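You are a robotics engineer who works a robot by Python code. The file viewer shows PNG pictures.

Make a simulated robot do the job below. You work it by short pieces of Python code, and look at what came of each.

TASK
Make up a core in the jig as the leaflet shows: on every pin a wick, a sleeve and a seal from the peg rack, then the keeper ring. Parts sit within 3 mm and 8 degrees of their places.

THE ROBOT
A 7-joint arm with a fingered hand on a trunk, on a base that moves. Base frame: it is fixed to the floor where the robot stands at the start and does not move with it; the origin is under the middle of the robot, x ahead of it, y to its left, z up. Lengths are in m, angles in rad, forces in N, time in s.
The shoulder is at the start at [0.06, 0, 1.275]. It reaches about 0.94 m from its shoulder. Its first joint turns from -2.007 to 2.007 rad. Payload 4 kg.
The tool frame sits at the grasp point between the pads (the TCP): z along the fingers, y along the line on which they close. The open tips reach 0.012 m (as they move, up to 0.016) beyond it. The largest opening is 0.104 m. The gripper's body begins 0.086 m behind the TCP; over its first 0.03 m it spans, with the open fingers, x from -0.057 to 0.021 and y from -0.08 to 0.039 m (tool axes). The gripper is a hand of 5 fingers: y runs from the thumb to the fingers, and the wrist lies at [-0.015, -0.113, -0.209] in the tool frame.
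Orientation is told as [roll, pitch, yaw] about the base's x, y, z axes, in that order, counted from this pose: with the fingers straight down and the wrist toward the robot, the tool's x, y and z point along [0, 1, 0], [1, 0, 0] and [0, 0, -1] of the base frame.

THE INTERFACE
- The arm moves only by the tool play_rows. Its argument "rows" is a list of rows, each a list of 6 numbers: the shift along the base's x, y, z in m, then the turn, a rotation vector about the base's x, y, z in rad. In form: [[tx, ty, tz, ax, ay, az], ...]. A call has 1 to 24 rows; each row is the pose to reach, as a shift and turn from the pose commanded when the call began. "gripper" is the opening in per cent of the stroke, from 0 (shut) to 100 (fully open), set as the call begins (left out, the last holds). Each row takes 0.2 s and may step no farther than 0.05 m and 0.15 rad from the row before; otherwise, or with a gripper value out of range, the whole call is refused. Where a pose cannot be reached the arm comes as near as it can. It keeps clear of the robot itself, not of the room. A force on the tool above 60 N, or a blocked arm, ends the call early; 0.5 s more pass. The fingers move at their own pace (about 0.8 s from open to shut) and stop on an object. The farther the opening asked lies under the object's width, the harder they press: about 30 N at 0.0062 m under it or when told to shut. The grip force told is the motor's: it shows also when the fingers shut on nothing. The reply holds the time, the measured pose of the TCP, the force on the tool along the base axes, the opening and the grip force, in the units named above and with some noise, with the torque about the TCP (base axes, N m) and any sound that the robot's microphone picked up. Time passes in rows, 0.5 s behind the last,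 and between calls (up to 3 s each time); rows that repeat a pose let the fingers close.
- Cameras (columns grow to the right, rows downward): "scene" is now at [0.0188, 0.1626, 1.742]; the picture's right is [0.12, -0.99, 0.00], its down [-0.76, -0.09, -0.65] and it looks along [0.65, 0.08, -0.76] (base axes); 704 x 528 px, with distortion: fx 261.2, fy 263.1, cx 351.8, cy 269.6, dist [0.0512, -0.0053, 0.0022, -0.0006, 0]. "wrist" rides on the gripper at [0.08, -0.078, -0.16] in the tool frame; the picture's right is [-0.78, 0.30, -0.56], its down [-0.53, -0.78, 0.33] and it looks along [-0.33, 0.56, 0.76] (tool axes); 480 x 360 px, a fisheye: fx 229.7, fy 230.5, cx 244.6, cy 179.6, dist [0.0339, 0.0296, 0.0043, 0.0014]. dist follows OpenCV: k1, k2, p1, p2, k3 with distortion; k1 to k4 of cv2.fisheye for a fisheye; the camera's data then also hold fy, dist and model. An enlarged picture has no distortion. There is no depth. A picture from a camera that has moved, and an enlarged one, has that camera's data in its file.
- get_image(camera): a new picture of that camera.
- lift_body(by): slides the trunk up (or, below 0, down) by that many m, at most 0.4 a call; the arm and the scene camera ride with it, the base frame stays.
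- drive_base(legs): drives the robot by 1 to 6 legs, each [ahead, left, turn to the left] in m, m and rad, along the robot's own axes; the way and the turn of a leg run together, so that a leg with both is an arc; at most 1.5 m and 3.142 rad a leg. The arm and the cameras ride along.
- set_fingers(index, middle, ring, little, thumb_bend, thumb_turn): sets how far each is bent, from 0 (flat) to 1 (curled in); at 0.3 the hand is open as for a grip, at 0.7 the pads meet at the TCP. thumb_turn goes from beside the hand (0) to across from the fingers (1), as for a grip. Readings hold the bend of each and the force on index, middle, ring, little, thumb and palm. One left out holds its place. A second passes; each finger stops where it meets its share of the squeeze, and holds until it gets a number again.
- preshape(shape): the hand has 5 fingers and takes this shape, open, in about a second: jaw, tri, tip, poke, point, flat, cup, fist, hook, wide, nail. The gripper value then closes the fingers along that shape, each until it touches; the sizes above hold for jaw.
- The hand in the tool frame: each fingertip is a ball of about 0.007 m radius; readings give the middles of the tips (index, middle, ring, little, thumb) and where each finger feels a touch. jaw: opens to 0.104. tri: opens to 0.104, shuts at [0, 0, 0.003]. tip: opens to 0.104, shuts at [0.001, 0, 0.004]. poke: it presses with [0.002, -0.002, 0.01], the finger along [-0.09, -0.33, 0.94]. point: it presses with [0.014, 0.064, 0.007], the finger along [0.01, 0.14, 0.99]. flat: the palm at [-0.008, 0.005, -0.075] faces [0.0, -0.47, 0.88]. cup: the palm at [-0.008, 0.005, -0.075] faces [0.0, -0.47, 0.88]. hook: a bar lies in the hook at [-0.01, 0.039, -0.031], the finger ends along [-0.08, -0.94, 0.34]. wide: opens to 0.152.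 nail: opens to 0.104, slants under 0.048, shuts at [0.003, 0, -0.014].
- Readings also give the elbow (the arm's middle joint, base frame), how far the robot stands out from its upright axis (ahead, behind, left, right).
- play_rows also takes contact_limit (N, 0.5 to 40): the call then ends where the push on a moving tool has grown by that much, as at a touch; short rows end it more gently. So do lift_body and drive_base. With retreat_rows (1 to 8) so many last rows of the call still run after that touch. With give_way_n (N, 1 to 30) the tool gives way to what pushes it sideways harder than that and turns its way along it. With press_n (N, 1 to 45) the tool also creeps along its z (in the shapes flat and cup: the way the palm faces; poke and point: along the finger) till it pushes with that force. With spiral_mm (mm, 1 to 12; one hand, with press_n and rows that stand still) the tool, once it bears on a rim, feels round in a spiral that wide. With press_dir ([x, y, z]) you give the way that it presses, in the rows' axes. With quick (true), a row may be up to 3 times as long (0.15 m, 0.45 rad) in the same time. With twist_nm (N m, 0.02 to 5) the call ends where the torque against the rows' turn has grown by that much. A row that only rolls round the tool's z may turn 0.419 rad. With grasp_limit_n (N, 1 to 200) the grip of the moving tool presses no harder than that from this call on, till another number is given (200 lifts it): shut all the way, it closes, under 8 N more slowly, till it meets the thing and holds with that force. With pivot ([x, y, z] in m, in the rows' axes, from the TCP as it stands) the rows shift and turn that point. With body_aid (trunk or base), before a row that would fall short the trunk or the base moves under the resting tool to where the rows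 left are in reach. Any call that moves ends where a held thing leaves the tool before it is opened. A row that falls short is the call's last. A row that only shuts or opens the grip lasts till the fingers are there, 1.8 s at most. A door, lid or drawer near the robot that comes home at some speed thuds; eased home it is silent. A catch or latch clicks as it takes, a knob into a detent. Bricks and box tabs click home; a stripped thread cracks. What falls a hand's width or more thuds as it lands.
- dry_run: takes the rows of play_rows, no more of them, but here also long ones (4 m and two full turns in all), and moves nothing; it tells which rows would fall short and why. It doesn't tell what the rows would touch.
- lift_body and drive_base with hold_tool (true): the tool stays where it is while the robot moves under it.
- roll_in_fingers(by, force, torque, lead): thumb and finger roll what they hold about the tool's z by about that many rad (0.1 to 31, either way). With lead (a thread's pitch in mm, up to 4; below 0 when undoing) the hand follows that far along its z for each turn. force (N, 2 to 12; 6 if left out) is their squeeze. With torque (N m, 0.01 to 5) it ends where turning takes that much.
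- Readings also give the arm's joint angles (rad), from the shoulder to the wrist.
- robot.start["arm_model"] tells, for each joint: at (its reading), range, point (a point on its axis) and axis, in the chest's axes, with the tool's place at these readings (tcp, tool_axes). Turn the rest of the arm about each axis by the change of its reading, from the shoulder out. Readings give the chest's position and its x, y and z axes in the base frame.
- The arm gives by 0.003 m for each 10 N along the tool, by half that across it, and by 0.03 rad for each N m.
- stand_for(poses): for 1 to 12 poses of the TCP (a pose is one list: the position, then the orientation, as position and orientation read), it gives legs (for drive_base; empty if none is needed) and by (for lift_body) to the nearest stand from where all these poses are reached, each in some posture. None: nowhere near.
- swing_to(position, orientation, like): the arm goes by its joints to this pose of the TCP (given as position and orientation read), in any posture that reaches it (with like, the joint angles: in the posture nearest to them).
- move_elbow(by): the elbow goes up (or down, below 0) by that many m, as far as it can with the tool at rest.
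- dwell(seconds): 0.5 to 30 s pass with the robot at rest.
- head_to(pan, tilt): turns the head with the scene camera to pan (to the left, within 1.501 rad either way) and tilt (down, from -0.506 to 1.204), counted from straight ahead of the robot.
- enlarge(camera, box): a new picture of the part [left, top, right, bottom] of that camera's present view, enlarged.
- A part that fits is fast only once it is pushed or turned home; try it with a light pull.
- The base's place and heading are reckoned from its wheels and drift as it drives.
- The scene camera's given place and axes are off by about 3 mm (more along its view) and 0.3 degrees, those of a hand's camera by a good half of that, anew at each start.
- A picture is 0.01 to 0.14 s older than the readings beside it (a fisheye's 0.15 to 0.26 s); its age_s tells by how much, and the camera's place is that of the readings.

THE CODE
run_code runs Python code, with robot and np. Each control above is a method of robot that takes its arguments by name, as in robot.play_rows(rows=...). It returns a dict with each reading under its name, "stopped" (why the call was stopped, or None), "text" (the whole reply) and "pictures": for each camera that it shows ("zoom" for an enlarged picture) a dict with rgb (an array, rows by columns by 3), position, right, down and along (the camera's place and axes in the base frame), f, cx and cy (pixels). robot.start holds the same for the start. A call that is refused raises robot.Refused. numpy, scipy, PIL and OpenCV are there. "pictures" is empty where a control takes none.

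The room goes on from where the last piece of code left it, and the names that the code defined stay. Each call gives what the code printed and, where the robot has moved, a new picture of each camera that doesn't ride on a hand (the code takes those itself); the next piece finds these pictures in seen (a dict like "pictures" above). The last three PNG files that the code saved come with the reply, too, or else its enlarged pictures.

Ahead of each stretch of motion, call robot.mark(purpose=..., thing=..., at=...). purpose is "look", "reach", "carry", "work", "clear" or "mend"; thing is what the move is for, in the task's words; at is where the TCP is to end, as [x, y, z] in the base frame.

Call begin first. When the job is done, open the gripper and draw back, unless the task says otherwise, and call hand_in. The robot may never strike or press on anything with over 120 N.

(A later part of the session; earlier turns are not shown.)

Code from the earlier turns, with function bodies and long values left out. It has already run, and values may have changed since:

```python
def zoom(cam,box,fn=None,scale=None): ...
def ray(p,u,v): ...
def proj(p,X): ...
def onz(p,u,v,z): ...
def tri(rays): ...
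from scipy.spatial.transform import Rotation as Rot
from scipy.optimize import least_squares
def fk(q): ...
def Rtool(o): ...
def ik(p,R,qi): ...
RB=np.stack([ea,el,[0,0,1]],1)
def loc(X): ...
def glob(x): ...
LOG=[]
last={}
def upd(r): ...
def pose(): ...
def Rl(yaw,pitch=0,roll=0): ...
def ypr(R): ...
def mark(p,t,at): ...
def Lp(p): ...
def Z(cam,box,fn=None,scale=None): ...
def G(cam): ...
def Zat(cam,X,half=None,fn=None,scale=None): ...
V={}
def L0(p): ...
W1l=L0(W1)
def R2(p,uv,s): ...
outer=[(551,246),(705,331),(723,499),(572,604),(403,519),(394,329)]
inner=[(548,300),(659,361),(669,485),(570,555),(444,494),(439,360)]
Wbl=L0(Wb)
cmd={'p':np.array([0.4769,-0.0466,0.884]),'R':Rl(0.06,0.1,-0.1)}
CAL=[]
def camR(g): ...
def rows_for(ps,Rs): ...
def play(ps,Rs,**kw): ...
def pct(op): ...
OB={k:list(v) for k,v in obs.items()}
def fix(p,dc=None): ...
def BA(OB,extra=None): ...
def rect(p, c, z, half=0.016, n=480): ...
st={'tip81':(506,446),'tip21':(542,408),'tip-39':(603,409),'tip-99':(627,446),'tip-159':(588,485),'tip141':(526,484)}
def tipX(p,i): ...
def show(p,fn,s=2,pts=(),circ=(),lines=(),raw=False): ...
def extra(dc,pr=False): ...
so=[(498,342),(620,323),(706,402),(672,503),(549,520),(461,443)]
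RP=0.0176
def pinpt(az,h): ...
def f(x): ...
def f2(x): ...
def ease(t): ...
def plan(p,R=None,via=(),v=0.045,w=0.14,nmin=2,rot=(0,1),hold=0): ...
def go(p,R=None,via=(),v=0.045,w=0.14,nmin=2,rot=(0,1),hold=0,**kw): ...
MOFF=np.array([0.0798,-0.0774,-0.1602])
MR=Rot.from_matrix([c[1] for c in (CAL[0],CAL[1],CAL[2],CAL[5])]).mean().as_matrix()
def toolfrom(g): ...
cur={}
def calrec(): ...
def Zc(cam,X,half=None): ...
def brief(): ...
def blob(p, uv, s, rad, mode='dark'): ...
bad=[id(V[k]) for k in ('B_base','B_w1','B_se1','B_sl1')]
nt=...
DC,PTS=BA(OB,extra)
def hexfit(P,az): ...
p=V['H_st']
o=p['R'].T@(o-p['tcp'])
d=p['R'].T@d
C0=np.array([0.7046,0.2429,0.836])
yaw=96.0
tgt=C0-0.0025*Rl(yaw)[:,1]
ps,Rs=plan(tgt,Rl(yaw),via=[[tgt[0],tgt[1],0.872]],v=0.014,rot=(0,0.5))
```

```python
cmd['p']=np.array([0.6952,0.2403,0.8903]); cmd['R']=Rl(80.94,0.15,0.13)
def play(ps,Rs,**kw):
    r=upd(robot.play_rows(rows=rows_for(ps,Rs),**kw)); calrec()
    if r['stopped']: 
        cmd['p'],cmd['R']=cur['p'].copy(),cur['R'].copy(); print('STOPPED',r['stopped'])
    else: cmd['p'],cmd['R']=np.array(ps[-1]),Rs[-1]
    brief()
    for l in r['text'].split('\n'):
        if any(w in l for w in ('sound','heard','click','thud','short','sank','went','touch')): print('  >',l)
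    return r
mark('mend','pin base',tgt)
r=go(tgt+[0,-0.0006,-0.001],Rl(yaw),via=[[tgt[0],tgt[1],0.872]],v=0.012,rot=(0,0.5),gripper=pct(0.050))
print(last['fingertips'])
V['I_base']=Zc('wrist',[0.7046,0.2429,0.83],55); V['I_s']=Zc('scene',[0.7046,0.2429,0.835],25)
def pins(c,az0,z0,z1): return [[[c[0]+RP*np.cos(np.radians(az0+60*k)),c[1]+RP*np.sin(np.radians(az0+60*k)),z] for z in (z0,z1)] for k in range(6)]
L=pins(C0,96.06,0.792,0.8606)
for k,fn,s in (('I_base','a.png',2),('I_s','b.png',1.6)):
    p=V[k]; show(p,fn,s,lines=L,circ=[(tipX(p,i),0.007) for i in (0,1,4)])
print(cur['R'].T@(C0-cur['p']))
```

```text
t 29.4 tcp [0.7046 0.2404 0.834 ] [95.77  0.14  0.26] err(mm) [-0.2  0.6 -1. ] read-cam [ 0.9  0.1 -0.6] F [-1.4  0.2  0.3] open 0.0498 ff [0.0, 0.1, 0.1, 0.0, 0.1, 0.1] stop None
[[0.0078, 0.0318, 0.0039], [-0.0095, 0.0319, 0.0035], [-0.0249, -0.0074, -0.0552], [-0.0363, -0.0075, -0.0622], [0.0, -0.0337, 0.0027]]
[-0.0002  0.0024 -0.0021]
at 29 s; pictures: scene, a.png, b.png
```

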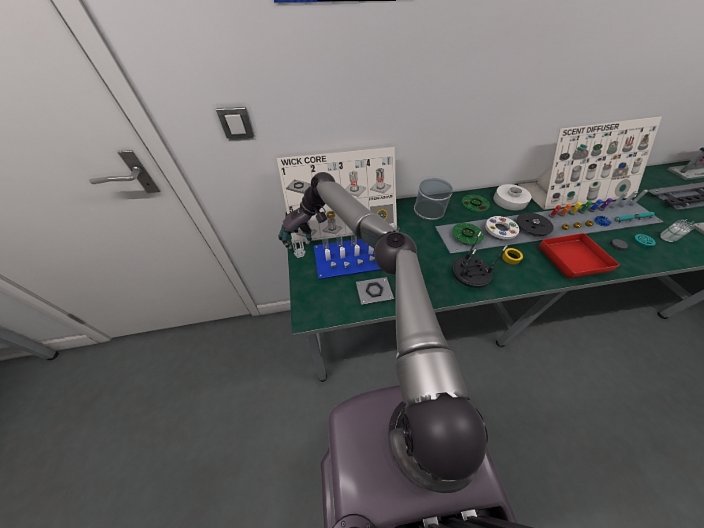

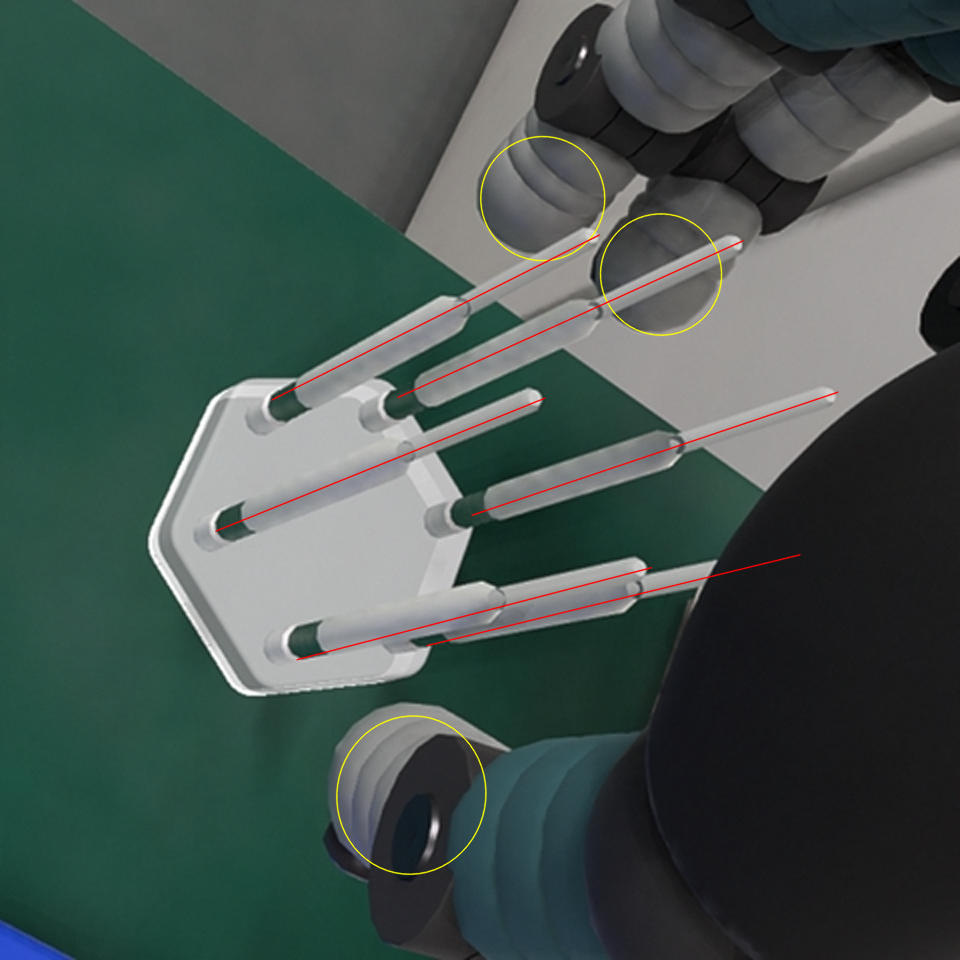

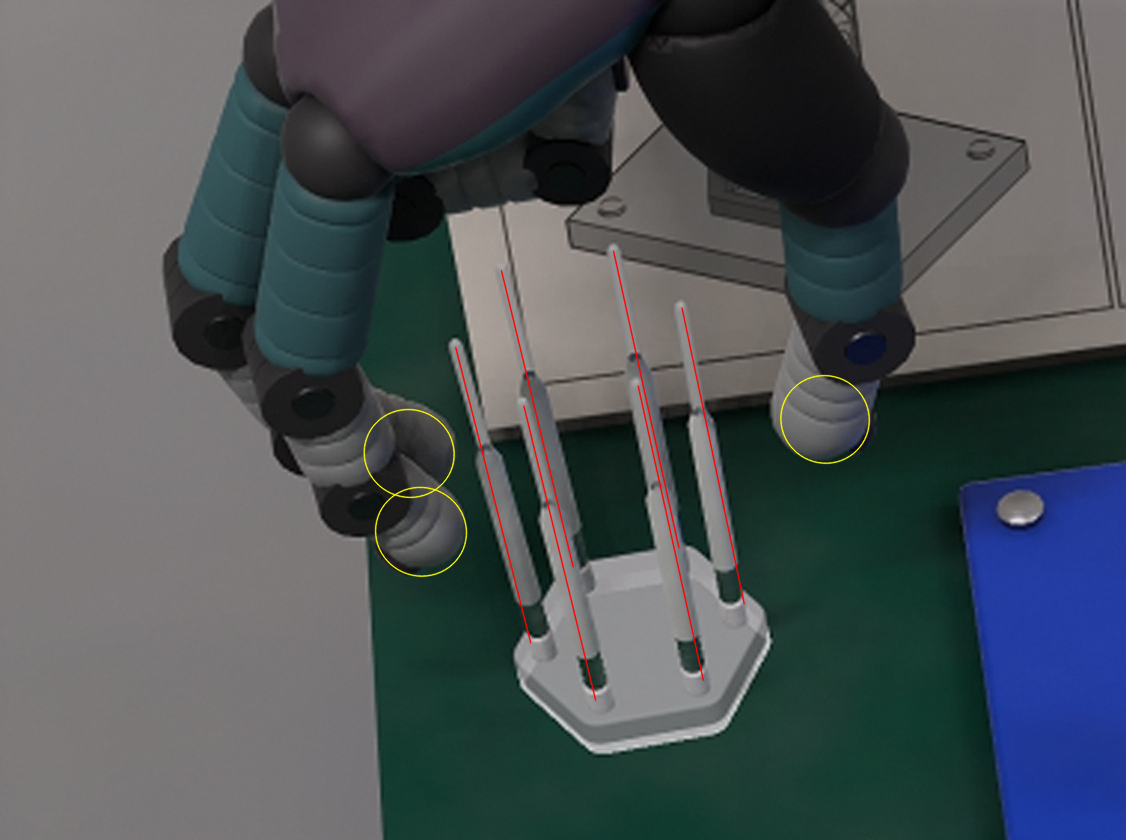

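```python
r=play([cmd['p']]*3,[cmd['R']]*3,gripper=pct(0.029),grasp_limit_n=5)
print(r['text'])
V['J_base']=Zc('wrist',[0.7046,0.2429,0.83],55); V['J_s']=Zc('scene',[0.7046,0.2429,0.835],25)
for k,fn,s in (('J_base','a.png',2),('J_s','b.png',1.6)):
    p=V[k]; show(p,fn,s,lines=L,circ=[(tipX(p,i),0.007) for i in (0,1,4)])
```

```text
t 31.5 tcp [0.7045 0.2405 0.8339] [95.76  0.13  0.27] err(mm) [-0.3  0.7 -1.1] read-cam [ 0.9  0.1 -0.5] F [0.6 0.1 0.4] open 0.0276 ff [0.2, 0.9, 0.0, 0.0, 0.3, 0.1] stop None
  > touch: [-, [-0.008, 0.0192, 0.0028], -, -, [-0.0012, -0.013, 0.0021]]
time_s: 31.5
position: [0.7013, 0.0947, 0.8334]
orientation: [0.005, 0.0, 2.259]
ft_force: [0.5, 0.4, 0.4]
mean force: [-0.19, -0.05, 0.25]
torque: [0.01, 0.04, 0.04]
opening: 0.0276
finger_force: 0.8
shape: tri
bend: [0.59, 0.6, 0.98, 0.99, 0.58, 1.0]
finger forces: [0.2, 0.9, 0.0, 0.0, 0.3, 0.1]
fingertips: [[0.0092, 0.0196, 0.0034], [-0.0094, 0.0196, 0.0039], [-0.025, -0.0056, -0.0582], [-0.0354, -0.0069, -0.0659], [-0.0002, -0.0211, 0.0021]]
touch: [-, [-0.008, 0.0192, 0.0028], -, -, [-0.0012, -0.013, 0.0021]]
joint angles: [0.047, 1.553, 1.445, 0.478, -0.827, 1.344, -1.328]
elbow: [0.5995, -0.2821, 1.0617]
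joints allow a turn about the tool's z of: [2.967, 0.0]
trunk travel left (down, up): [-0.635, 0.355]
robot x, y, heading: [0.2479, -0.4969, 0.588]
stands out: [0.781, 0.276, 0.299, 0.276]
chest position: [0.252, -0.494, 1.0559]
chest axes: [[0.8311, 0.5562, -0.0024], [-0.5562, 0.8311, -0.001], [0.0015, 0.0021, 1.0]]
head pan, tilt: [-0.15, 0.901]
at 31 s; pictures: scene, a.png, b.png
```

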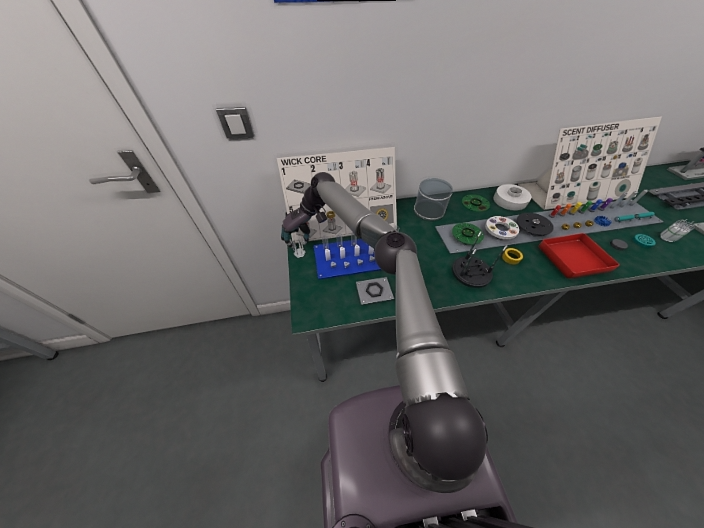

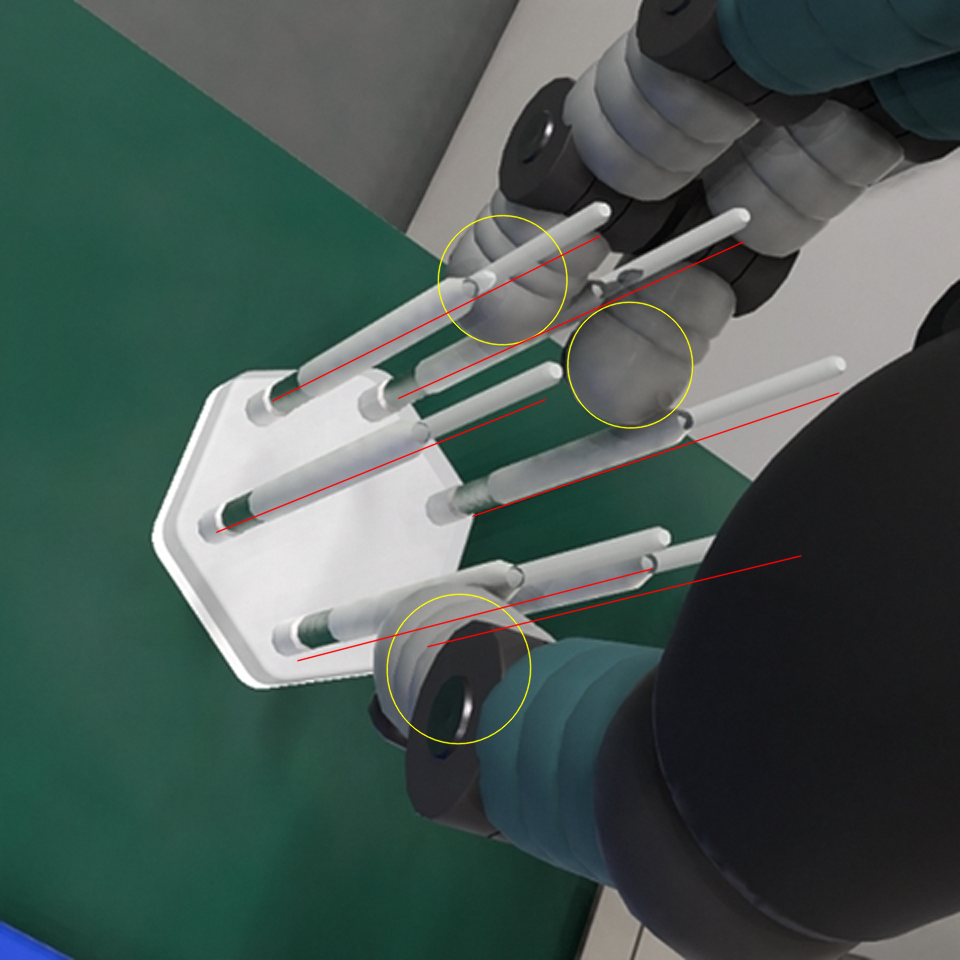

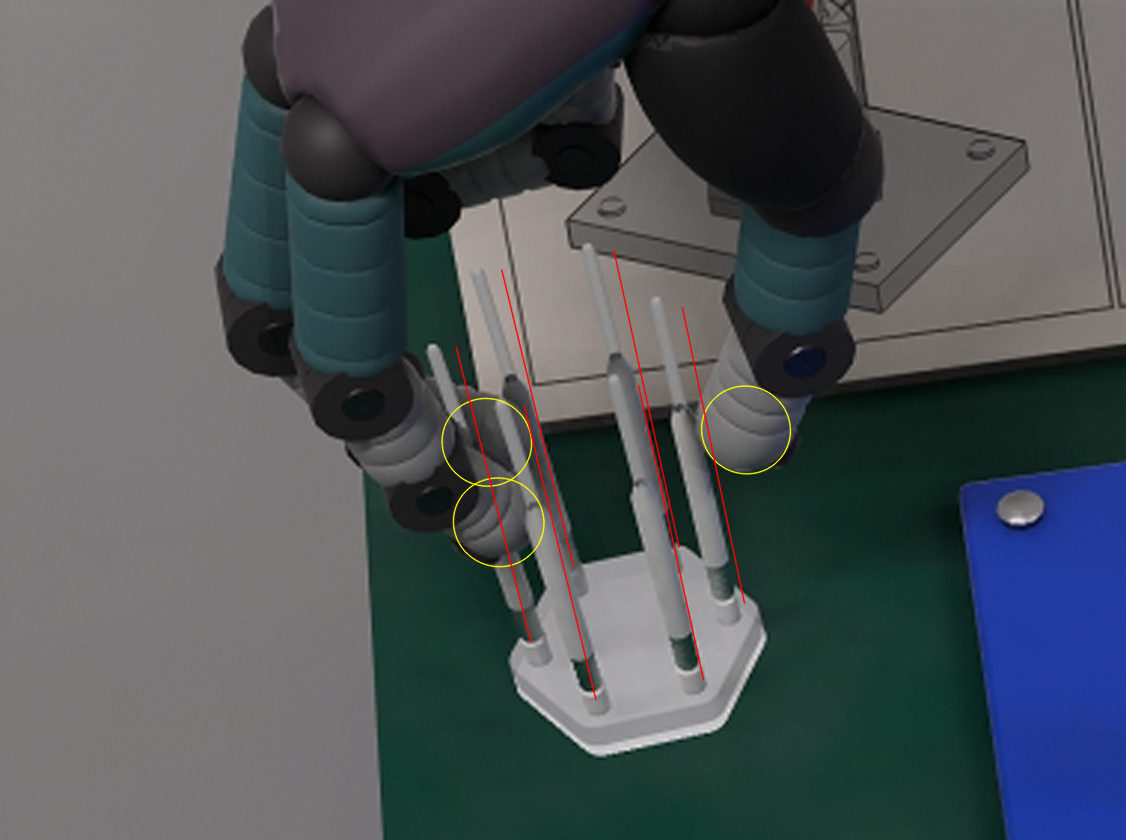

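```python
r=play([cmd['p']]*2,[cmd['R']]*2,gripper=pct(0.0235),grasp_limit_n=4)
print(last['fingertips'],last['finger_force'])
V['K_base']=Zc('wrist',[0.7046,0.2429,0.83],55); V['K_s']=Zc('scene',[0.7046,0.2429,0.835],25)
for k,fn,s in (('K_base','a.png',2),('K_s','b.png',1.6)):
    p=V[k]; show(p,fn,s,lines=L,circ=[(tipX(p,i),0.007) for i in (0,1,4)])
```

```text
t 32.3 tcp [0.7045 0.2405 0.8338] [95.76  0.15  0.27] err(mm) [-0.3  0.6 -1.2] read-cam [ 0.9  0.2 -0.5] F [ 0.6 -0.3 -1. ] open 0.0242 ff [1.3, 2.1, 0.0, 0.0, 2.9, 0.0] stop None
  > touch: [[0.0119, 0.0137, 0.0034], [-0.0108, 0.0168, 0.0027], -, -, [-0.0011, -0.0137, 0.0033]]
[[0.0086, 0.0175, 0.0039], [-0.0085, 0.0188, 0.0033], [-0.0259, -0.0059, -0.062], [-0.036, -0.0066, -0.0667], [-0.0002, -0.0207, 0.0033]] 3.1
at 32 s; pictures: scene, a.png, b.png
```

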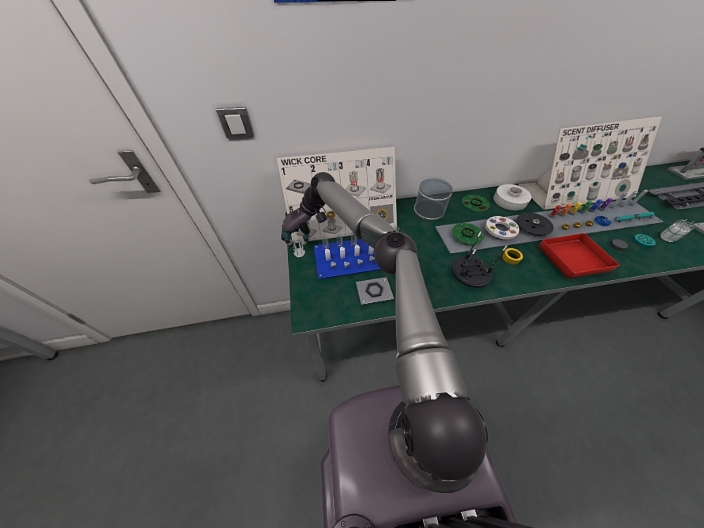

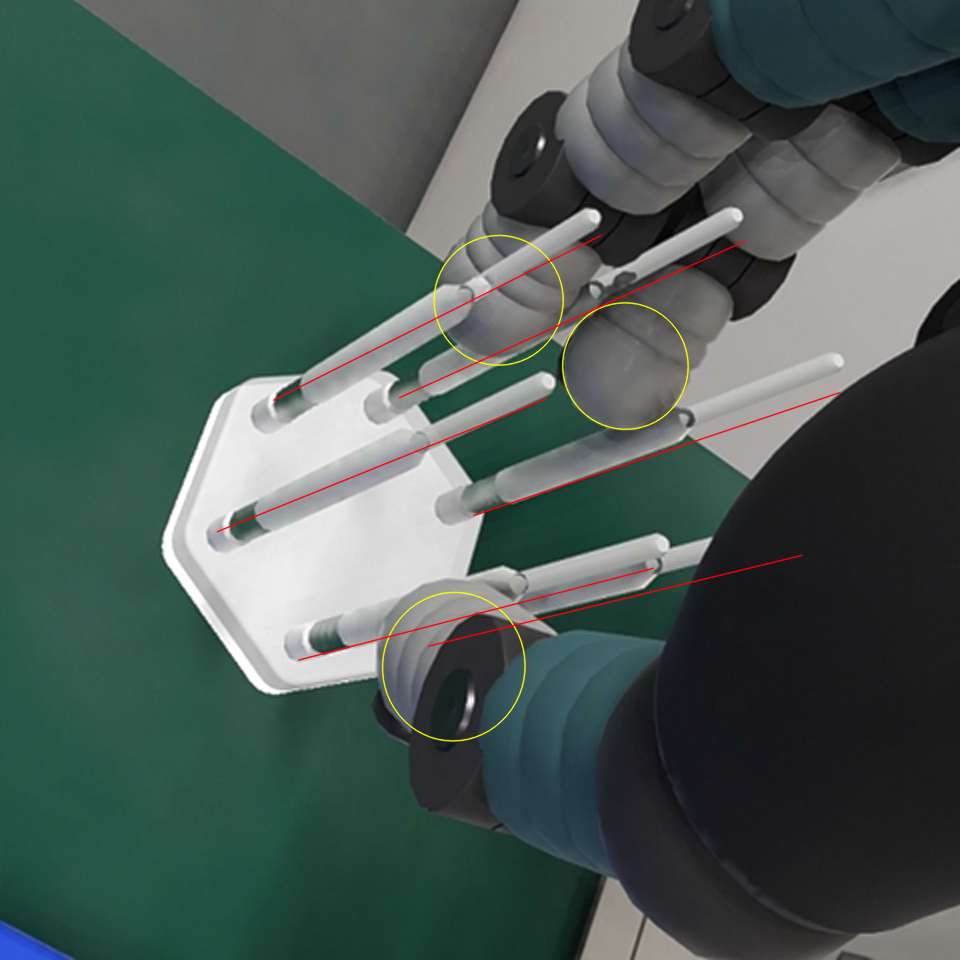

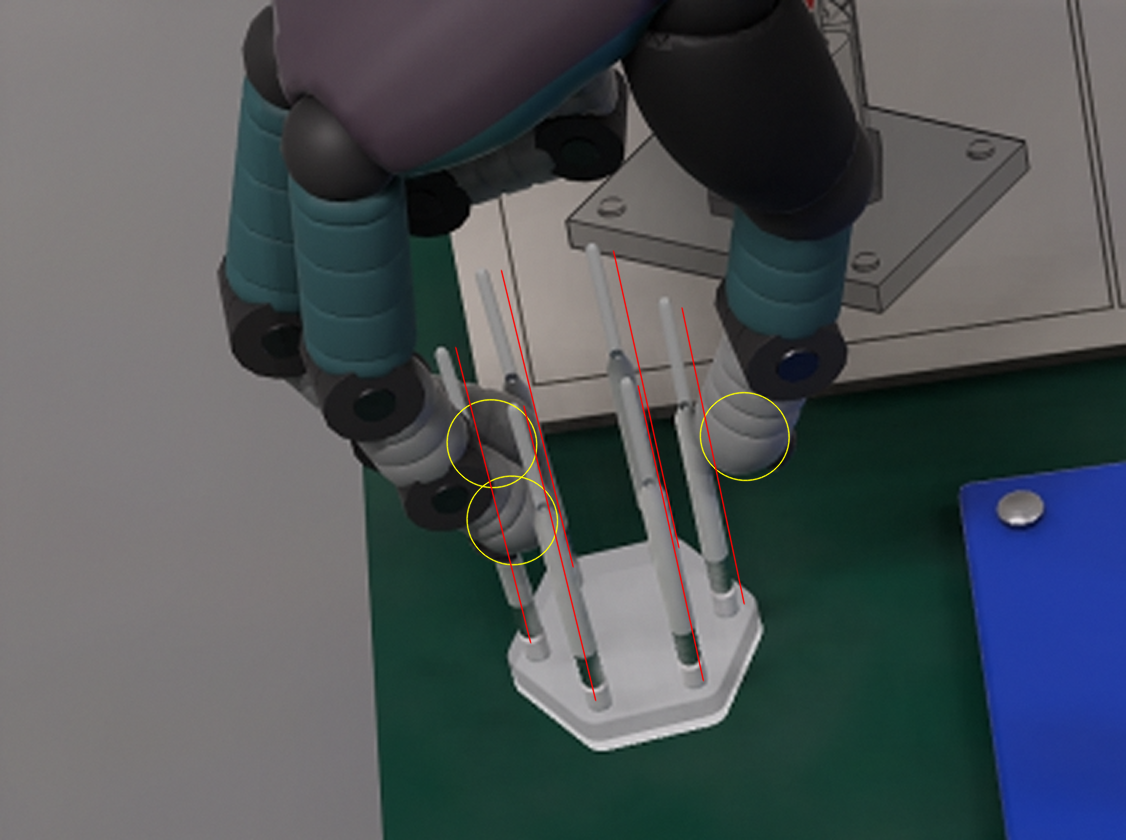

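```python
JC=np.array([0.4957,-0.0002]); JA=92.17
tgt=np.array([JC[0],JC[1]-0.0038,0.858])
ps,Rs=plan(tgt,Rl(91),via=[[0.700,0.2395,0.868],[0.62,0.19,0.905],[0.505,0.012,0.885]],v=0.032,hold=1)
print(len(ps),robot.dry_run(rows=rows_for(ps,Rs))['text'])
mark('carry','pin base',tgt)
r=play(ps,Rs); print(last['fingertips'],last['joint angles'])
V['L_base']=Zc('wrist',[JC[0],JC[1],0.83],60); V['L_s']=Zc('scene',[JC[0],JC[1],0.83],28)
def hexl(c,R,az0,z): return [[c[0]+R*np.cos(np.radians(az0+60*k)),c[1]+R*np.sin(np.radians(az0+60*k)),z] for k in range(7)]
L=[hexl(JC,0.0295,JA,0.7995)]
for k,fn,s in (('L_base','a.png',2),('L_s','b.png',1.6)):
    p=V[k]; show(p,fn,s,lines=L)
```

```text
20 every row is in reach
fingertips at the last pose, as now bent (base frame): [[0.644, -0.217, 0.853], [0.658, -0.206, 0.854], [0.686, -0.217, 0.919], [0.695, -0.212, 0.924], [0.673, -0.243, 0.854]]
t 37.0 tcp [ 0.4969 -0.0047  0.8577] [90.95  0.18  0.22] err(mm) [ 1.2 -0.7 -0.3] read-cam [-3.2 -0.5  0. ] F [-0.3 -0.4  0.5] open 0.0243 ff [1.4, 1.8, 0.0, 0.1, 2.8, 0.0] stop None
  > touch: [[0.0122, 0.0137, 0.0035], [-0.0107, 0.0158, 0.0036], -, -, [-0.0002, -0.0137, 0.0029]]
[[0.0086, 0.0175, 0.0039], [-0.0084, 0.0188, 0.003], [-0.0254, -0.0055, -0.0619], [-0.0366, -0.0072, -0.0669], [-0.0002, -0.0207, 0.0033]] [1.1, 1.438, 1.497, 1.691, -0.866, 1.171, -1.148]
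at 37 s; pictures: scene, a.png, b.png
```

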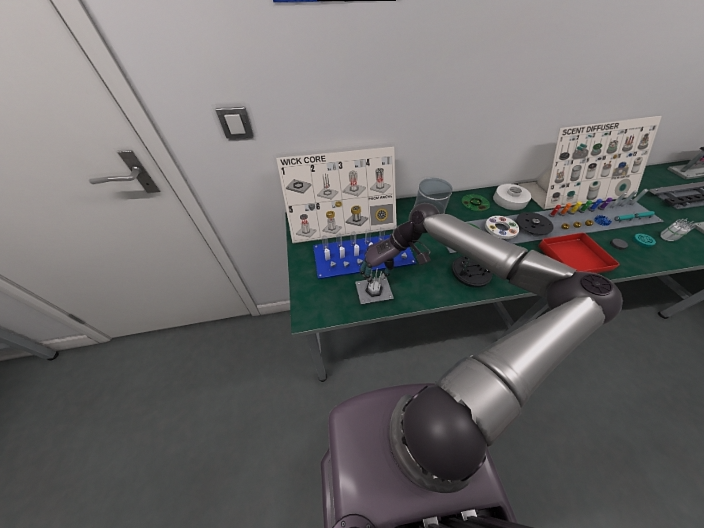

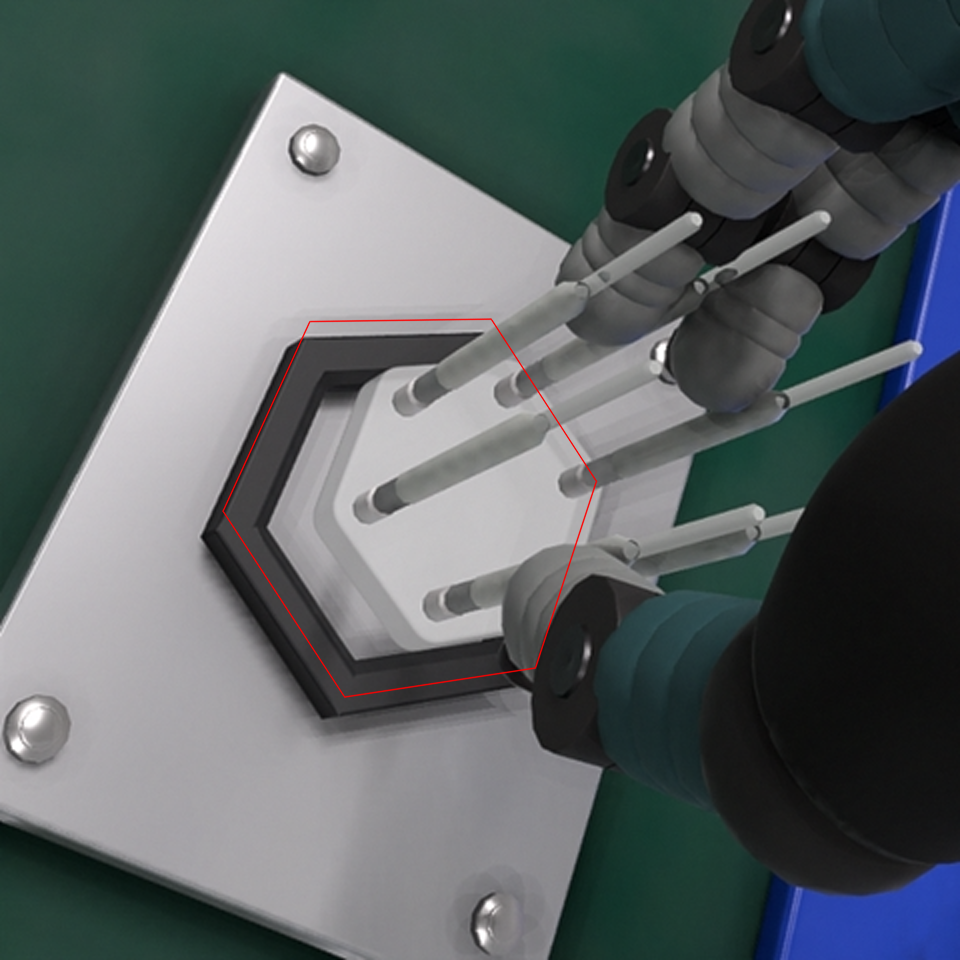

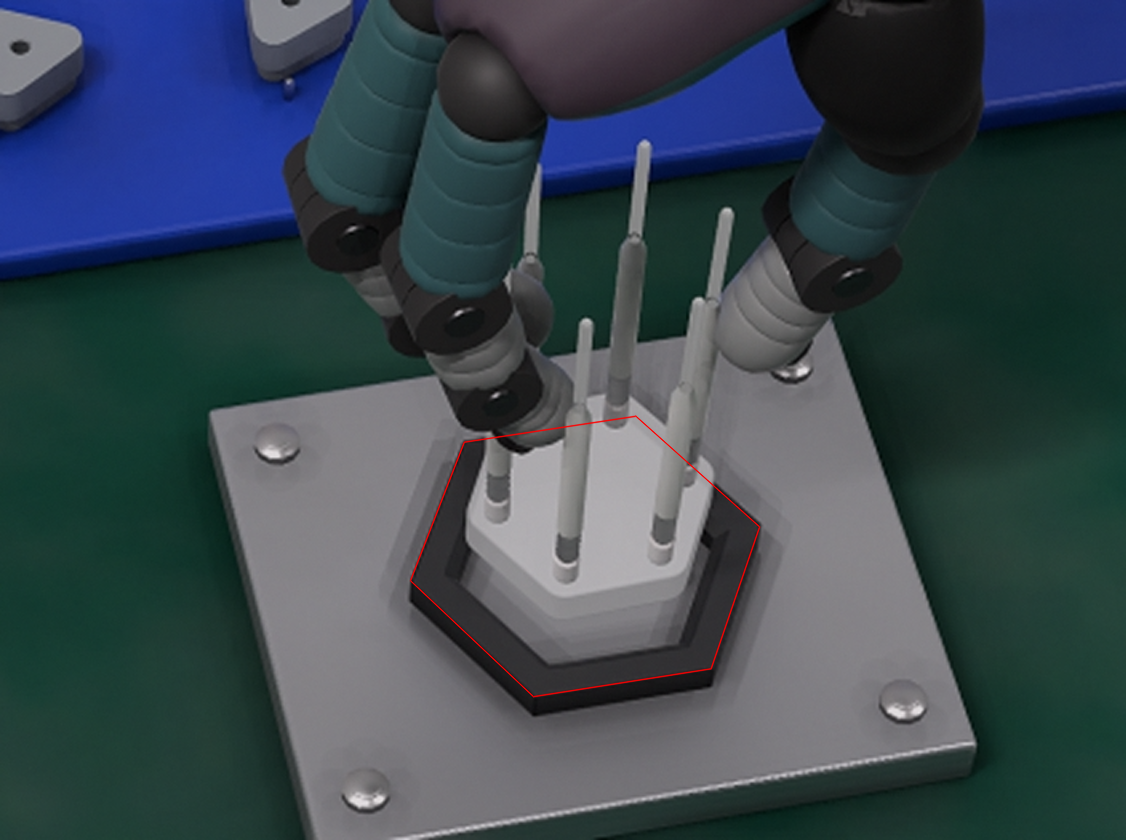

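```python
print(np.array([c[0] for c in CAL]))
OB['jig FL']+=[(V['L_base'],(314,150),2),(V['L_s'],(366,789),1.6)]
OB['jig FR']+=[(V['L_base'],(38,729),2),(V['L_s'],(903,700),1.6)]
OB['jig BR']+=[(V['L_base'],(500,923),2)]
OB['jig BL']+=[(V['L_s'],(277,442),1.6)]
DC1,PTS1=BA(OB,extra); extra(DC1,True)
```

```text
[[ 0.0796 -0.0765 -0.1602]
 [ 0.0796 -0.0758 -0.1592]
 [ 0.0785 -0.076  -0.16  ]
 [ 0.0783 -0.0761 -0.16  ]
 [ 0.0783 -0.0761 -0.16  ]
 [ 0.079  -0.0776 -0.1613]
 [ 0.079  -0.0777 -0.1613]
 [ 0.079  -0.0777 -0.1613]
 [ 0.0807 -0.0774 -0.1607]
 [ 0.0807 -0.0771 -0.1609]
 [ 0.0807 -0.0774 -0.1607]
 [ 0.0767 -0.0766 -0.1603]]
jig FL [0.4602 0.0421 0.7921] [0.29 0.41 0.52 0.12 0.32 0.26 0.14]
jig FR [ 0.4645 -0.0475  0.7923] [0.18 0.44 0.2  0.13 0.2  0.12 0.03]
jig BR [ 0.534  -0.044   0.7924] [0.22 0.66 0.29 0.06 0.02 0.02]
jig BL [0.5292 0.0456 0.7932] [0.11 0.55 1.16 0.23 0.07 0.1 ]
wick2 [0.6578 0.088  0.8352] [0.4  0.97 0.13 0.42 0.2  0.86]
wick3 [0.6603 0.0339 0.8355] [0.14 0.86 0.04 0.31 0.35]
seal1 [0.6204 0.1257 0.8015] [0.41 0.89 0.18 0.25 0.05 0.25 0.12]
seal2 [0.6148 0.0787 0.8013] [0.35 0.56 0.25 0.08 0.3  0.85]
seal3 [0.6183 0.0295 0.8023] [0.36 0.43 0.26 0.52 0.16]
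wick1 [0.655  0.1416 0.8357] [0.87 0.56 0.27 0.28 0.54 0.28 0.15]
peg1 [0.708  0.144  0.7993] [0.61 0.45 0.53 0.25 1.21]
tip141 [0.6812 0.2508 0.8609] [0.13 0.28]
tip81 [0.6965 0.2564 0.8623] [0.17 0.42]
tip21 [0.7114 0.2463 0.8608] [0.01 0.03]
tip-39 [0.7088 0.2291 0.8605] [0.02 0.03]
tip-99 [0.6918 0.2225 0.8615] [0.09 0.18]
tip-159 [0.679  0.2338 0.8605] [0.1  0.19]
blueFL [0.5842 0.1731 0.7899] [0.12 0.21 0.77 0.16]
blueBL [0.7233 0.1797 0.7905] [0.45 0.18 0.46 0.13]
n100 [0.7038 0.2614 0.8594] [0.02 0.02]
n40 [0.7197 0.2541 0.8598] [0.09 0.11]
n-20 [0.7218 0.2367 0.859 ] [0.03 0.05]
n-80 [0.7073 0.2264 0.8595] [0.15 0.27]
n160 [0.6892 0.2508 0.8601] [0.04 0.05]
[-0.0036  0.0008 -0.0001  0.0091  0.0025  0.0013 -0.0022 -0.0026  0.0021  0.0018 -0.0041 -0.0057] 
 [0.0004 0.0004 0.0005 0.0011 0.0009 0.0007 0.0011 0.0009 0.0006 0.0009 0.0012 0.0012] 41.53978718122547
[0.562 0.296]
[ 0.6983 -0.0106]
[0.3869 1.1229]
[0.8221 0.5383]
at 37 s; pictures: none, as the robot has not moved
```

```python
DC,PTS=DC1,PTS1
pw,ps_=V['L_base'],V['L_s']
ob=[(pw,(695,219),2,152,1),(pw,(823,217),2,92,1),(pw,(915,348),2,32,1),(pw,(757,512),2,-88,1),(pw,(657,368),2,-148,1),
    (pw,(406,404),2,152,0),(pw,(506,394),2,92,0),(pw,(570,484),2,32,0),(pw,(435,608),2,-88,0),(pw,(365,510),2,-148,0),
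    (ps_,(644,147),1.6,-28,1),(ps_,(727,214),1.6,-88,1),(ps_,(698,303),1.6,-148,1),(ps_,(586,324),1.6,152,1),
    (ps_,(497,514),1.6,92,0),(ps_,(566,574),1.6,152,0),(ps_,(659,554),1.6,-148,0),(ps_,(685,478),1.6,-88,0),(ps_,(616,421),1.6,-28,0)]
def f(x):
    R=Rot.from_rotvec(x[3:6]).as_matrix(); res=[]
    for p,uv,s,az,t in ob:
        r_,h=(x[6],x[7]) if t else (x[8],0)
        X=x[:3]+R@np.array([r_*np.cos(np.radians(az)),r_*np.sin(np.radians(az)),h]); q=fix(p)
        res+=list((proj(q,X)[0]-((np.array(uv)+.5)/s-.5))*np.linalg.norm(X-q['position'])/q['f']*1000)
    return res
s=least_squares(f,[0.495,0,0.815,0,0,0,0.0176,0.07,0.016],x_scale=0.001); print(s.x[:3],np.degrees(s.x[3:6]),s.x[6:],np.round(s.fun,1))
xb=s.x.copy()
# jig hexagon, outer top corners, from three views
hob=[(V['A_jig'],(551,246),2,32),(V['A_jig'],(705,331),2,-28),(V['A_jig'],(723,499),2,-88),(V['A_jig'],(403,519),2,152),(V['A_jig'],(394,329),2,92),
 (V['B_sj'],(498,342),1.6,32),(V['B_sj'],(620,323),1.6,-28),(V['B_sj'],(706,402),1.6,-88),(V['B_sj'],(672,503),1.6,-148),(V['B_sj'],(549,520),1.6,152),(V['B_sj'],(461,443),1.6,92),
 (pw,(300,338),2,152),(pw,(214,527),2,-148),(pw,(334,711),2,-88),(ps_,(412,579),1.6,92),(ps_,(535,696),1.6,152),(ps_,(712,668),1.6,-148),(ps_,(760,523),1.6,-88),(ps_,(464,441),1.6,32)]
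def fh(x):
    res=[]
    for p,uv,s,az in hob:
        X=x[:3]+x[3]*np.array([np.cos(np.radians(az+x[4])),np.sin(np.radians(az+x[4])),0]); q=fix(p)
        res+=list((proj(q,X)[0]-((np.array(uv)+.5)/s-.5))*np.linalg.norm(X-q['position'])/q['f']*1000)
    return res
s=least_squares(fh,[0.495,0,0.8,0.0295,0],x_scale=[.001]*4+[1]); print(s.x,np.round(s.fun,1))
print(np.mean([PTS[k] for k in ('jig FL','jig FR','jig BR','jig BL')],0))
```

```text
[ 0.4983 -0.0011  0.8118] [-1.216  -1.2723  2.1706] [0.0175 0.0721 0.0158] [ 0.1  0.1  0.1  0.1  0.1 -0.   0.2  0.  -0.1 -0.1 -0.1 -0.2 -0.   0.1  0.   0.2  0.2 -0.1  0.2 -0.1  0.1  0.1 -0.1  0.1  0.1  0.1  0.   0.1  0.1  0.1  0.1
  0.1  0.2  0.3 -0.1  0.1 -0.1 -0.2]
[ 0.4969 -0.0011  0.7973  0.0297  0.5872] [ 0.2  0.1  0.   0.2 -0.   0.2 -0.1 -0.  -0.1  0.1  0.1  0.1 -0.3  0.2  0.  -0.1  0.2 -0.4 -0.2  0.3  0.  -0.7  0.3 -0.4  0.2  0.1  0.6  0.4 -0.1  0.3  0.1
  0.1  0.2  0.   0.2  0.5  0.1  0.2]
[ 0.497  -0.001   0.7925]
at 37 s; pictures: none, as the robot has not moved
```

```python
JC=np.array([0.4970,-0.0010]); JA=92.45
def delta(po,Ro,pd,Rd):
    # commanded tool pose that takes the object from (po,Ro) to (pd,Rd)
    D=Rd@Ro.T
    return cmd['p']+(np.array(pd)+D@(cur['p']-po)-cur['p']), D@cmd['R']
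Ro=Rot.from_rotvec(xb[3:6]).as_matrix(); Rd=Rot.from_euler('z',JA-92,degrees=True).as_matrix()
p1,R1=delta(xb[:3],Ro,[JC[0],JC[1],0.806],Rd)
ps=[cmd['p']+(p1-cmd['p'])*a for a in (0.6,1)]+[p1-[0,0,d] for d in (0.002,0.004,0.006,0.008,0.0095,0.0105)]
Rs=[R1]*len(ps)
mark('carry','pin base',ps[-1])
r=play(ps,Rs,contact_limit=3); print(last['fingertips'])
V['M_base']=Zc('wrist',[JC[0],JC[1],0.825],60); V['M_s']=Zc('scene',[JC[0],JC[1],0.825],28)
L=[hexl(JC,0.0297,JA,0.7973)]
for k,fn,s in (('M_base','a.png',2),('M_s','b.png',1.6)):
    p=V[k]; show(p,fn,s,lines=L)
```

```text
STOPPED stopped in row 8: the force on the tool changed by as much as was asked; the commanded pose now lies on the row's line, as far along as the tool got
t 39.3 tcp [ 0.496  -0.0039  0.844 ] [89.33 -1.34  1.28] err(mm) [0. 0. 0.] read-cam [-0.6 -2.6  0.8] F [-0.6  0.3  0.6] open 0.0243 ff [1.4, 2.2, 0.0, 0.1, 3.3, 0.1] stop stopped in row 8: the force on the tool changed by as much as was asked; the commanded pose now lies on the row's line, as far along as the tool got
  > touch: [[0.0137, 0.0147, 0.0043], [-0.0107, 0.0156, 0.003], -, -, [-0.0009, -0.014, 0.0032]]
  > heard: snap
[[0.0086, 0.0175, 0.0039], [-0.0084, 0.0188, 0.003], [-0.0254, -0.0055, -0.0619], [-0.0366, -0.0072, -0.0669], [0.0011, -0.0198, 0.0033]]
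at 39 s; pictures: scene, a.png, b.png
```

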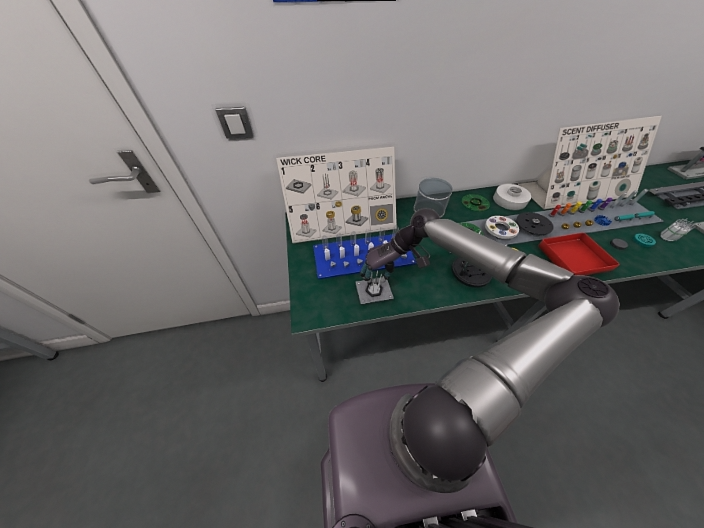

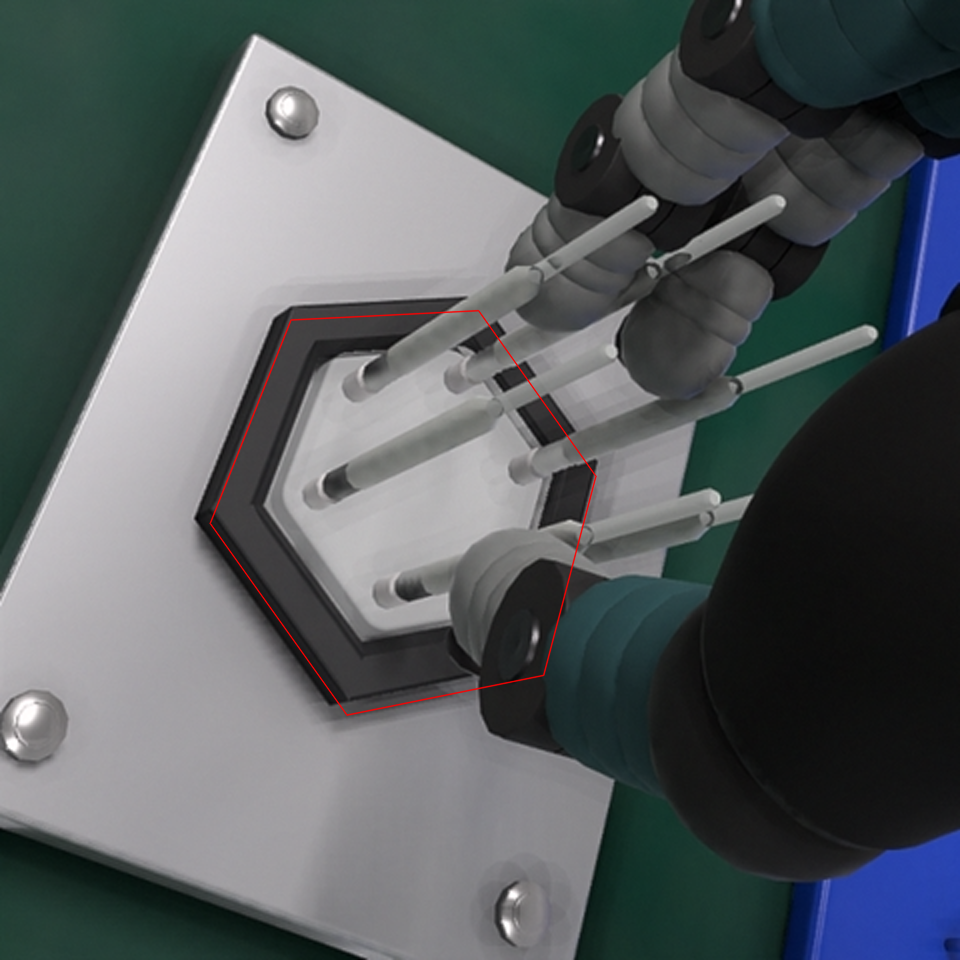

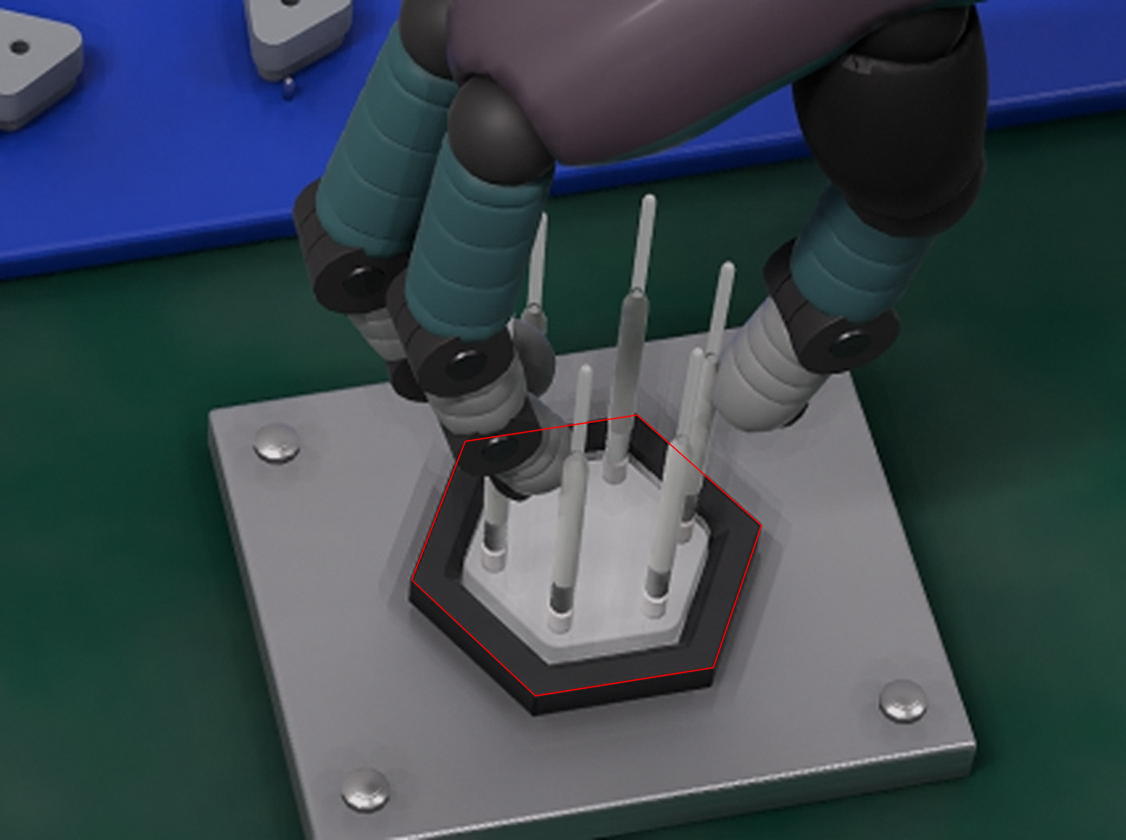

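```python
print([(i,l['time_s']) for i,l in enumerate(LOG)])
OB['jig FL']+=[(V['M_base'],(292,112),2)]
OB['jig FR']+=[(V['M_base'],(33,725),2)]
OB['jig BR']+=[(V['M_base'],(523,914),2)]
def rd(l): return loc(l['position']), RB.T@Rtool(l['orientation'])
src={'A':1,'B':2,'H':7,'I':8,'L':11,'M':12}
def byread(p,l):
    t,R=rd(l); q=dict(p); q['position']=t+R@MOFF; q['right'],q['down'],q['along']=(R@MR).T; q['tcp'],q['R']=t,R; return q
m={}
for k in V:
    if V[k]['cam']=='wrist' and k[0] in src: m[id(V[k])]=byread(V[k],LOG[src[k[0]]])
l1={'position':[0.6704,-0.2701,1.1047],'orientation':[-0.002,0.003,0.589]}
m[id(W1l)]=byread(W1l,l1); m[id(Wbl)]=byread(Wbl,l1)
OB2={k:[(m.get(id(p),p),uv,s) for p,uv,s in v] for k,v in OB.items()}
print('camera poses'); DCa,Pa=BA(OB,extra)
print('readings'); DCb,Pb=BA(OB2,extra)
```

```text
[(0, 7.7), (1, 8.6), (2, 18.9), (3, 20.2), (4, 22.3), (5, 23.2), (6, 26.1), (7, 27.1), (8, 29.4), (9, 31.5), (10, 32.3), (11, 37.0), (12, 39.3)]
camera poses
jig FL [0.4592 0.0423 0.7942] [0.08 0.12 0.57 0.09 0.24 2.03 0.06 0.28]
jig FR [ 0.4633 -0.047   0.7942] [0.24 0.36 0.19 0.14 0.21 1.88 0.06 0.5 ]
jig BR [ 0.5328 -0.0438  0.7937] [0.17 0.67 0.23 0.16 0.05 1.55 0.64]
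jig BL [0.5283 0.0456 0.7945] [0.1  0.56 1.14 0.25 0.05 0.12]
wick2 [0.6571 0.0876 0.8359] [0.31 1.   0.09 0.38 0.14 0.64]
wick3 [0.6598 0.0336 0.8359] [0.14 0.96 0.02 0.28 0.32]
seal1 [0.6199 0.1253 0.8023] [0.36 0.96 0.15 0.24 0.01 0.2  0.16]
seal2 [0.6141 0.0784 0.8022] [0.29 0.61 0.21 0.13 0.24 0.68]
seal3 [0.6177 0.0292 0.8028] [0.33 0.58 0.26 0.53 0.1 ]
wick1 [0.6544 0.1411 0.8364] [0.9  0.51 0.31 0.25 0.43 0.24 0.18]
peg1 [0.7075 0.1434 0.7998] [0.63 0.47 0.52 0.23 0.97]
tip141 [0.6809 0.2502 0.8616] [0.12 0.24]
tip81 [0.6962 0.2557 0.863 ] [0.18 0.47]
tip21 [0.7111 0.2456 0.8614] [0.03 0.07]
tip-39 [0.7085 0.2284 0.861 ] [0. 0.]
tip-99 [0.6914 0.2218 0.8621] [0.08 0.15]
tip-159 [0.6786 0.2331 0.8611] [0.08 0.17]
blueFL [0.5838 0.1728 0.7907] [0.1  0.2  0.85 0.17]
blueBL [0.7229 0.179  0.791 ] [0.29 0.14 0.48 0.09]
n100 [0.7036 0.2607 0.8599] [0.01 0.01]
n40 [0.7195 0.2534 0.8601] [0.07 0.09]
n-20 [0.7217 0.236  0.8594] [0.03 0.04]
n-80 [0.7071 0.2257 0.8599] [0.16 0.27]
n160 [0.689  0.2501 0.8606] [0.03 0.04]
[-0.0037  0.0006 -0.0008  0.0069  0.0031  0.003  -0.003  -0.0037  0.0025  0.0007 -0.0029 -0.0042] 
 [0.0004 0.0003 0.0005 0.0011 0.0008 0.0007 0.0011 0.0009 0.0006 0.0009 0.0012 0.0011] 60.44783460627842
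readings
jig FL [0.4584 0.0418 0.7916] [0.17 0.23 0.48 0.09 0.2  0.8  0.16 1.15]
jig FR [ 0.4627 -0.0483  0.7914] [0.13 0.34 0.26 0.29 0.17 0.54 0.08 1.27]
jig BR [ 0.5327 -0.045   0.7913] [0.18 0.66 0.37 0.21 0.1  0.35 1.82]
jig BL [0.5279 0.0451 0.7923] [0.14 0.24 1.16 0.11 0.1  0.1 ]
wick2 [0.657  0.0874 0.8344] [0.03 0.61 0.22 0.34 0.11 0.39]
wick3 [0.6602 0.0331 0.8339] [0.08 0.83 0.17 0.09 0.14]
seal1 [0.6194 0.1253 0.8008] [0.31 0.43 0.03 0.26 0.14 0.08 0.14]
seal2 [0.6135 0.078  0.8008] [0.13 0.01 0.18 0.21 0.17 0.41]
seal3 [0.6178 0.0286 0.8007] [0.2  0.33 0.24 0.51 0.06]
wick1 [0.6544 0.1413 0.8347] [0.22 0.45 0.24 0.37 0.12 0.15 0.05]
peg1 [0.7085 0.1435 0.7968] [0.39 0.12 0.2  0.66 0.75]
tip141 [0.6821 0.2512 0.8594] [0.03 0.06]
tip81 [0.6974 0.2567 0.8608] [0.21 0.59]
tip21 [0.7124 0.2465 0.8591] [0.04 0.07]
tip-39 [0.7098 0.2292 0.8588] [0.01 0.02]
tip-99 [0.6926 0.2226 0.86  ] [0.01 0.03]
tip-159 [0.6798 0.234  0.859 ] [0.01 0.03]
blueFL [0.5831 0.173  0.7893] [0.08 0.17 0.24 0.2 ]
blueBL [0.7229 0.1793 0.7899] [0.3  0.11 0.82 0.08]
n100 [0.7031 0.2614 0.8594] [0.   0.01]
n40 [0.7189 0.254  0.8598] [0.07 0.08]
n-20 [0.7211 0.2366 0.8591] [0.02 0.03]
n-80 [0.7066 0.2264 0.8594] [0.09 0.13]
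n160 [0.6885 0.2509 0.86  ] [0.02 0.03]
[-0.0028 -0.0008 -0.0011  0.0017  0.0014 -0.0002 -0.0025  0.0002 -0.0016  0.0034 -0.003  -0.0044] 
 [0.0003 0.0004 0.0005 0.001  0.0008 0.0007 0.0011 0.0009 0.0006 0.0009 0.0012 0.0011] 47.79804862227776
at 39 s; pictures: none, as the robot has not moved
```

```python
mark('work','pin base (light pull)',cmd['p']+[0,0,0.0025])
r=play([cmd['p']+[0,0,0.0025]]*3,[cmd['R']]*3); print(r.get('mean force'),last['fingertips'])
V['N_base']=Zc('wrist',[JC[0],JC[1],0.825],60); V['N_s']=Zc('scene',[JC[0],JC[1],0.825],28)
for k,fn,s in (('N_base','a.png',2),('N_s','b.png',1.6)):
    p=V[k]; show(p,fn,s,lines=L)
```

```text
t 40.3 tcp [ 0.4965 -0.0051  0.8456] [89.39 -1.23  1.21] err(mm) [ 0.5 -1.2 -0.9] read-cam [-1.7 -0.9  0.5] F [ 0.1 -1.9 -3. ] open 0.0243 ff [0.8, 1.6, 0.0, 0.0, 2.7, 0.0] stop None
  > touch: [[0.0127, 0.0131, 0.0043], [-0.0095, 0.0157, 0.0032], -, -, [-0.001, -0.015, 0.003]]
[0.64, -1.17, -2.49] [[0.009, 0.0173, 0.0048], [-0.0084, 0.0188, 0.003], [-0.0254, -0.0055, -0.0619], [-0.0356, -0.0074, -0.0675], [0.0011, -0.0216, 0.0027]]
at 40 s; pictures: scene, a.png, b.png
```

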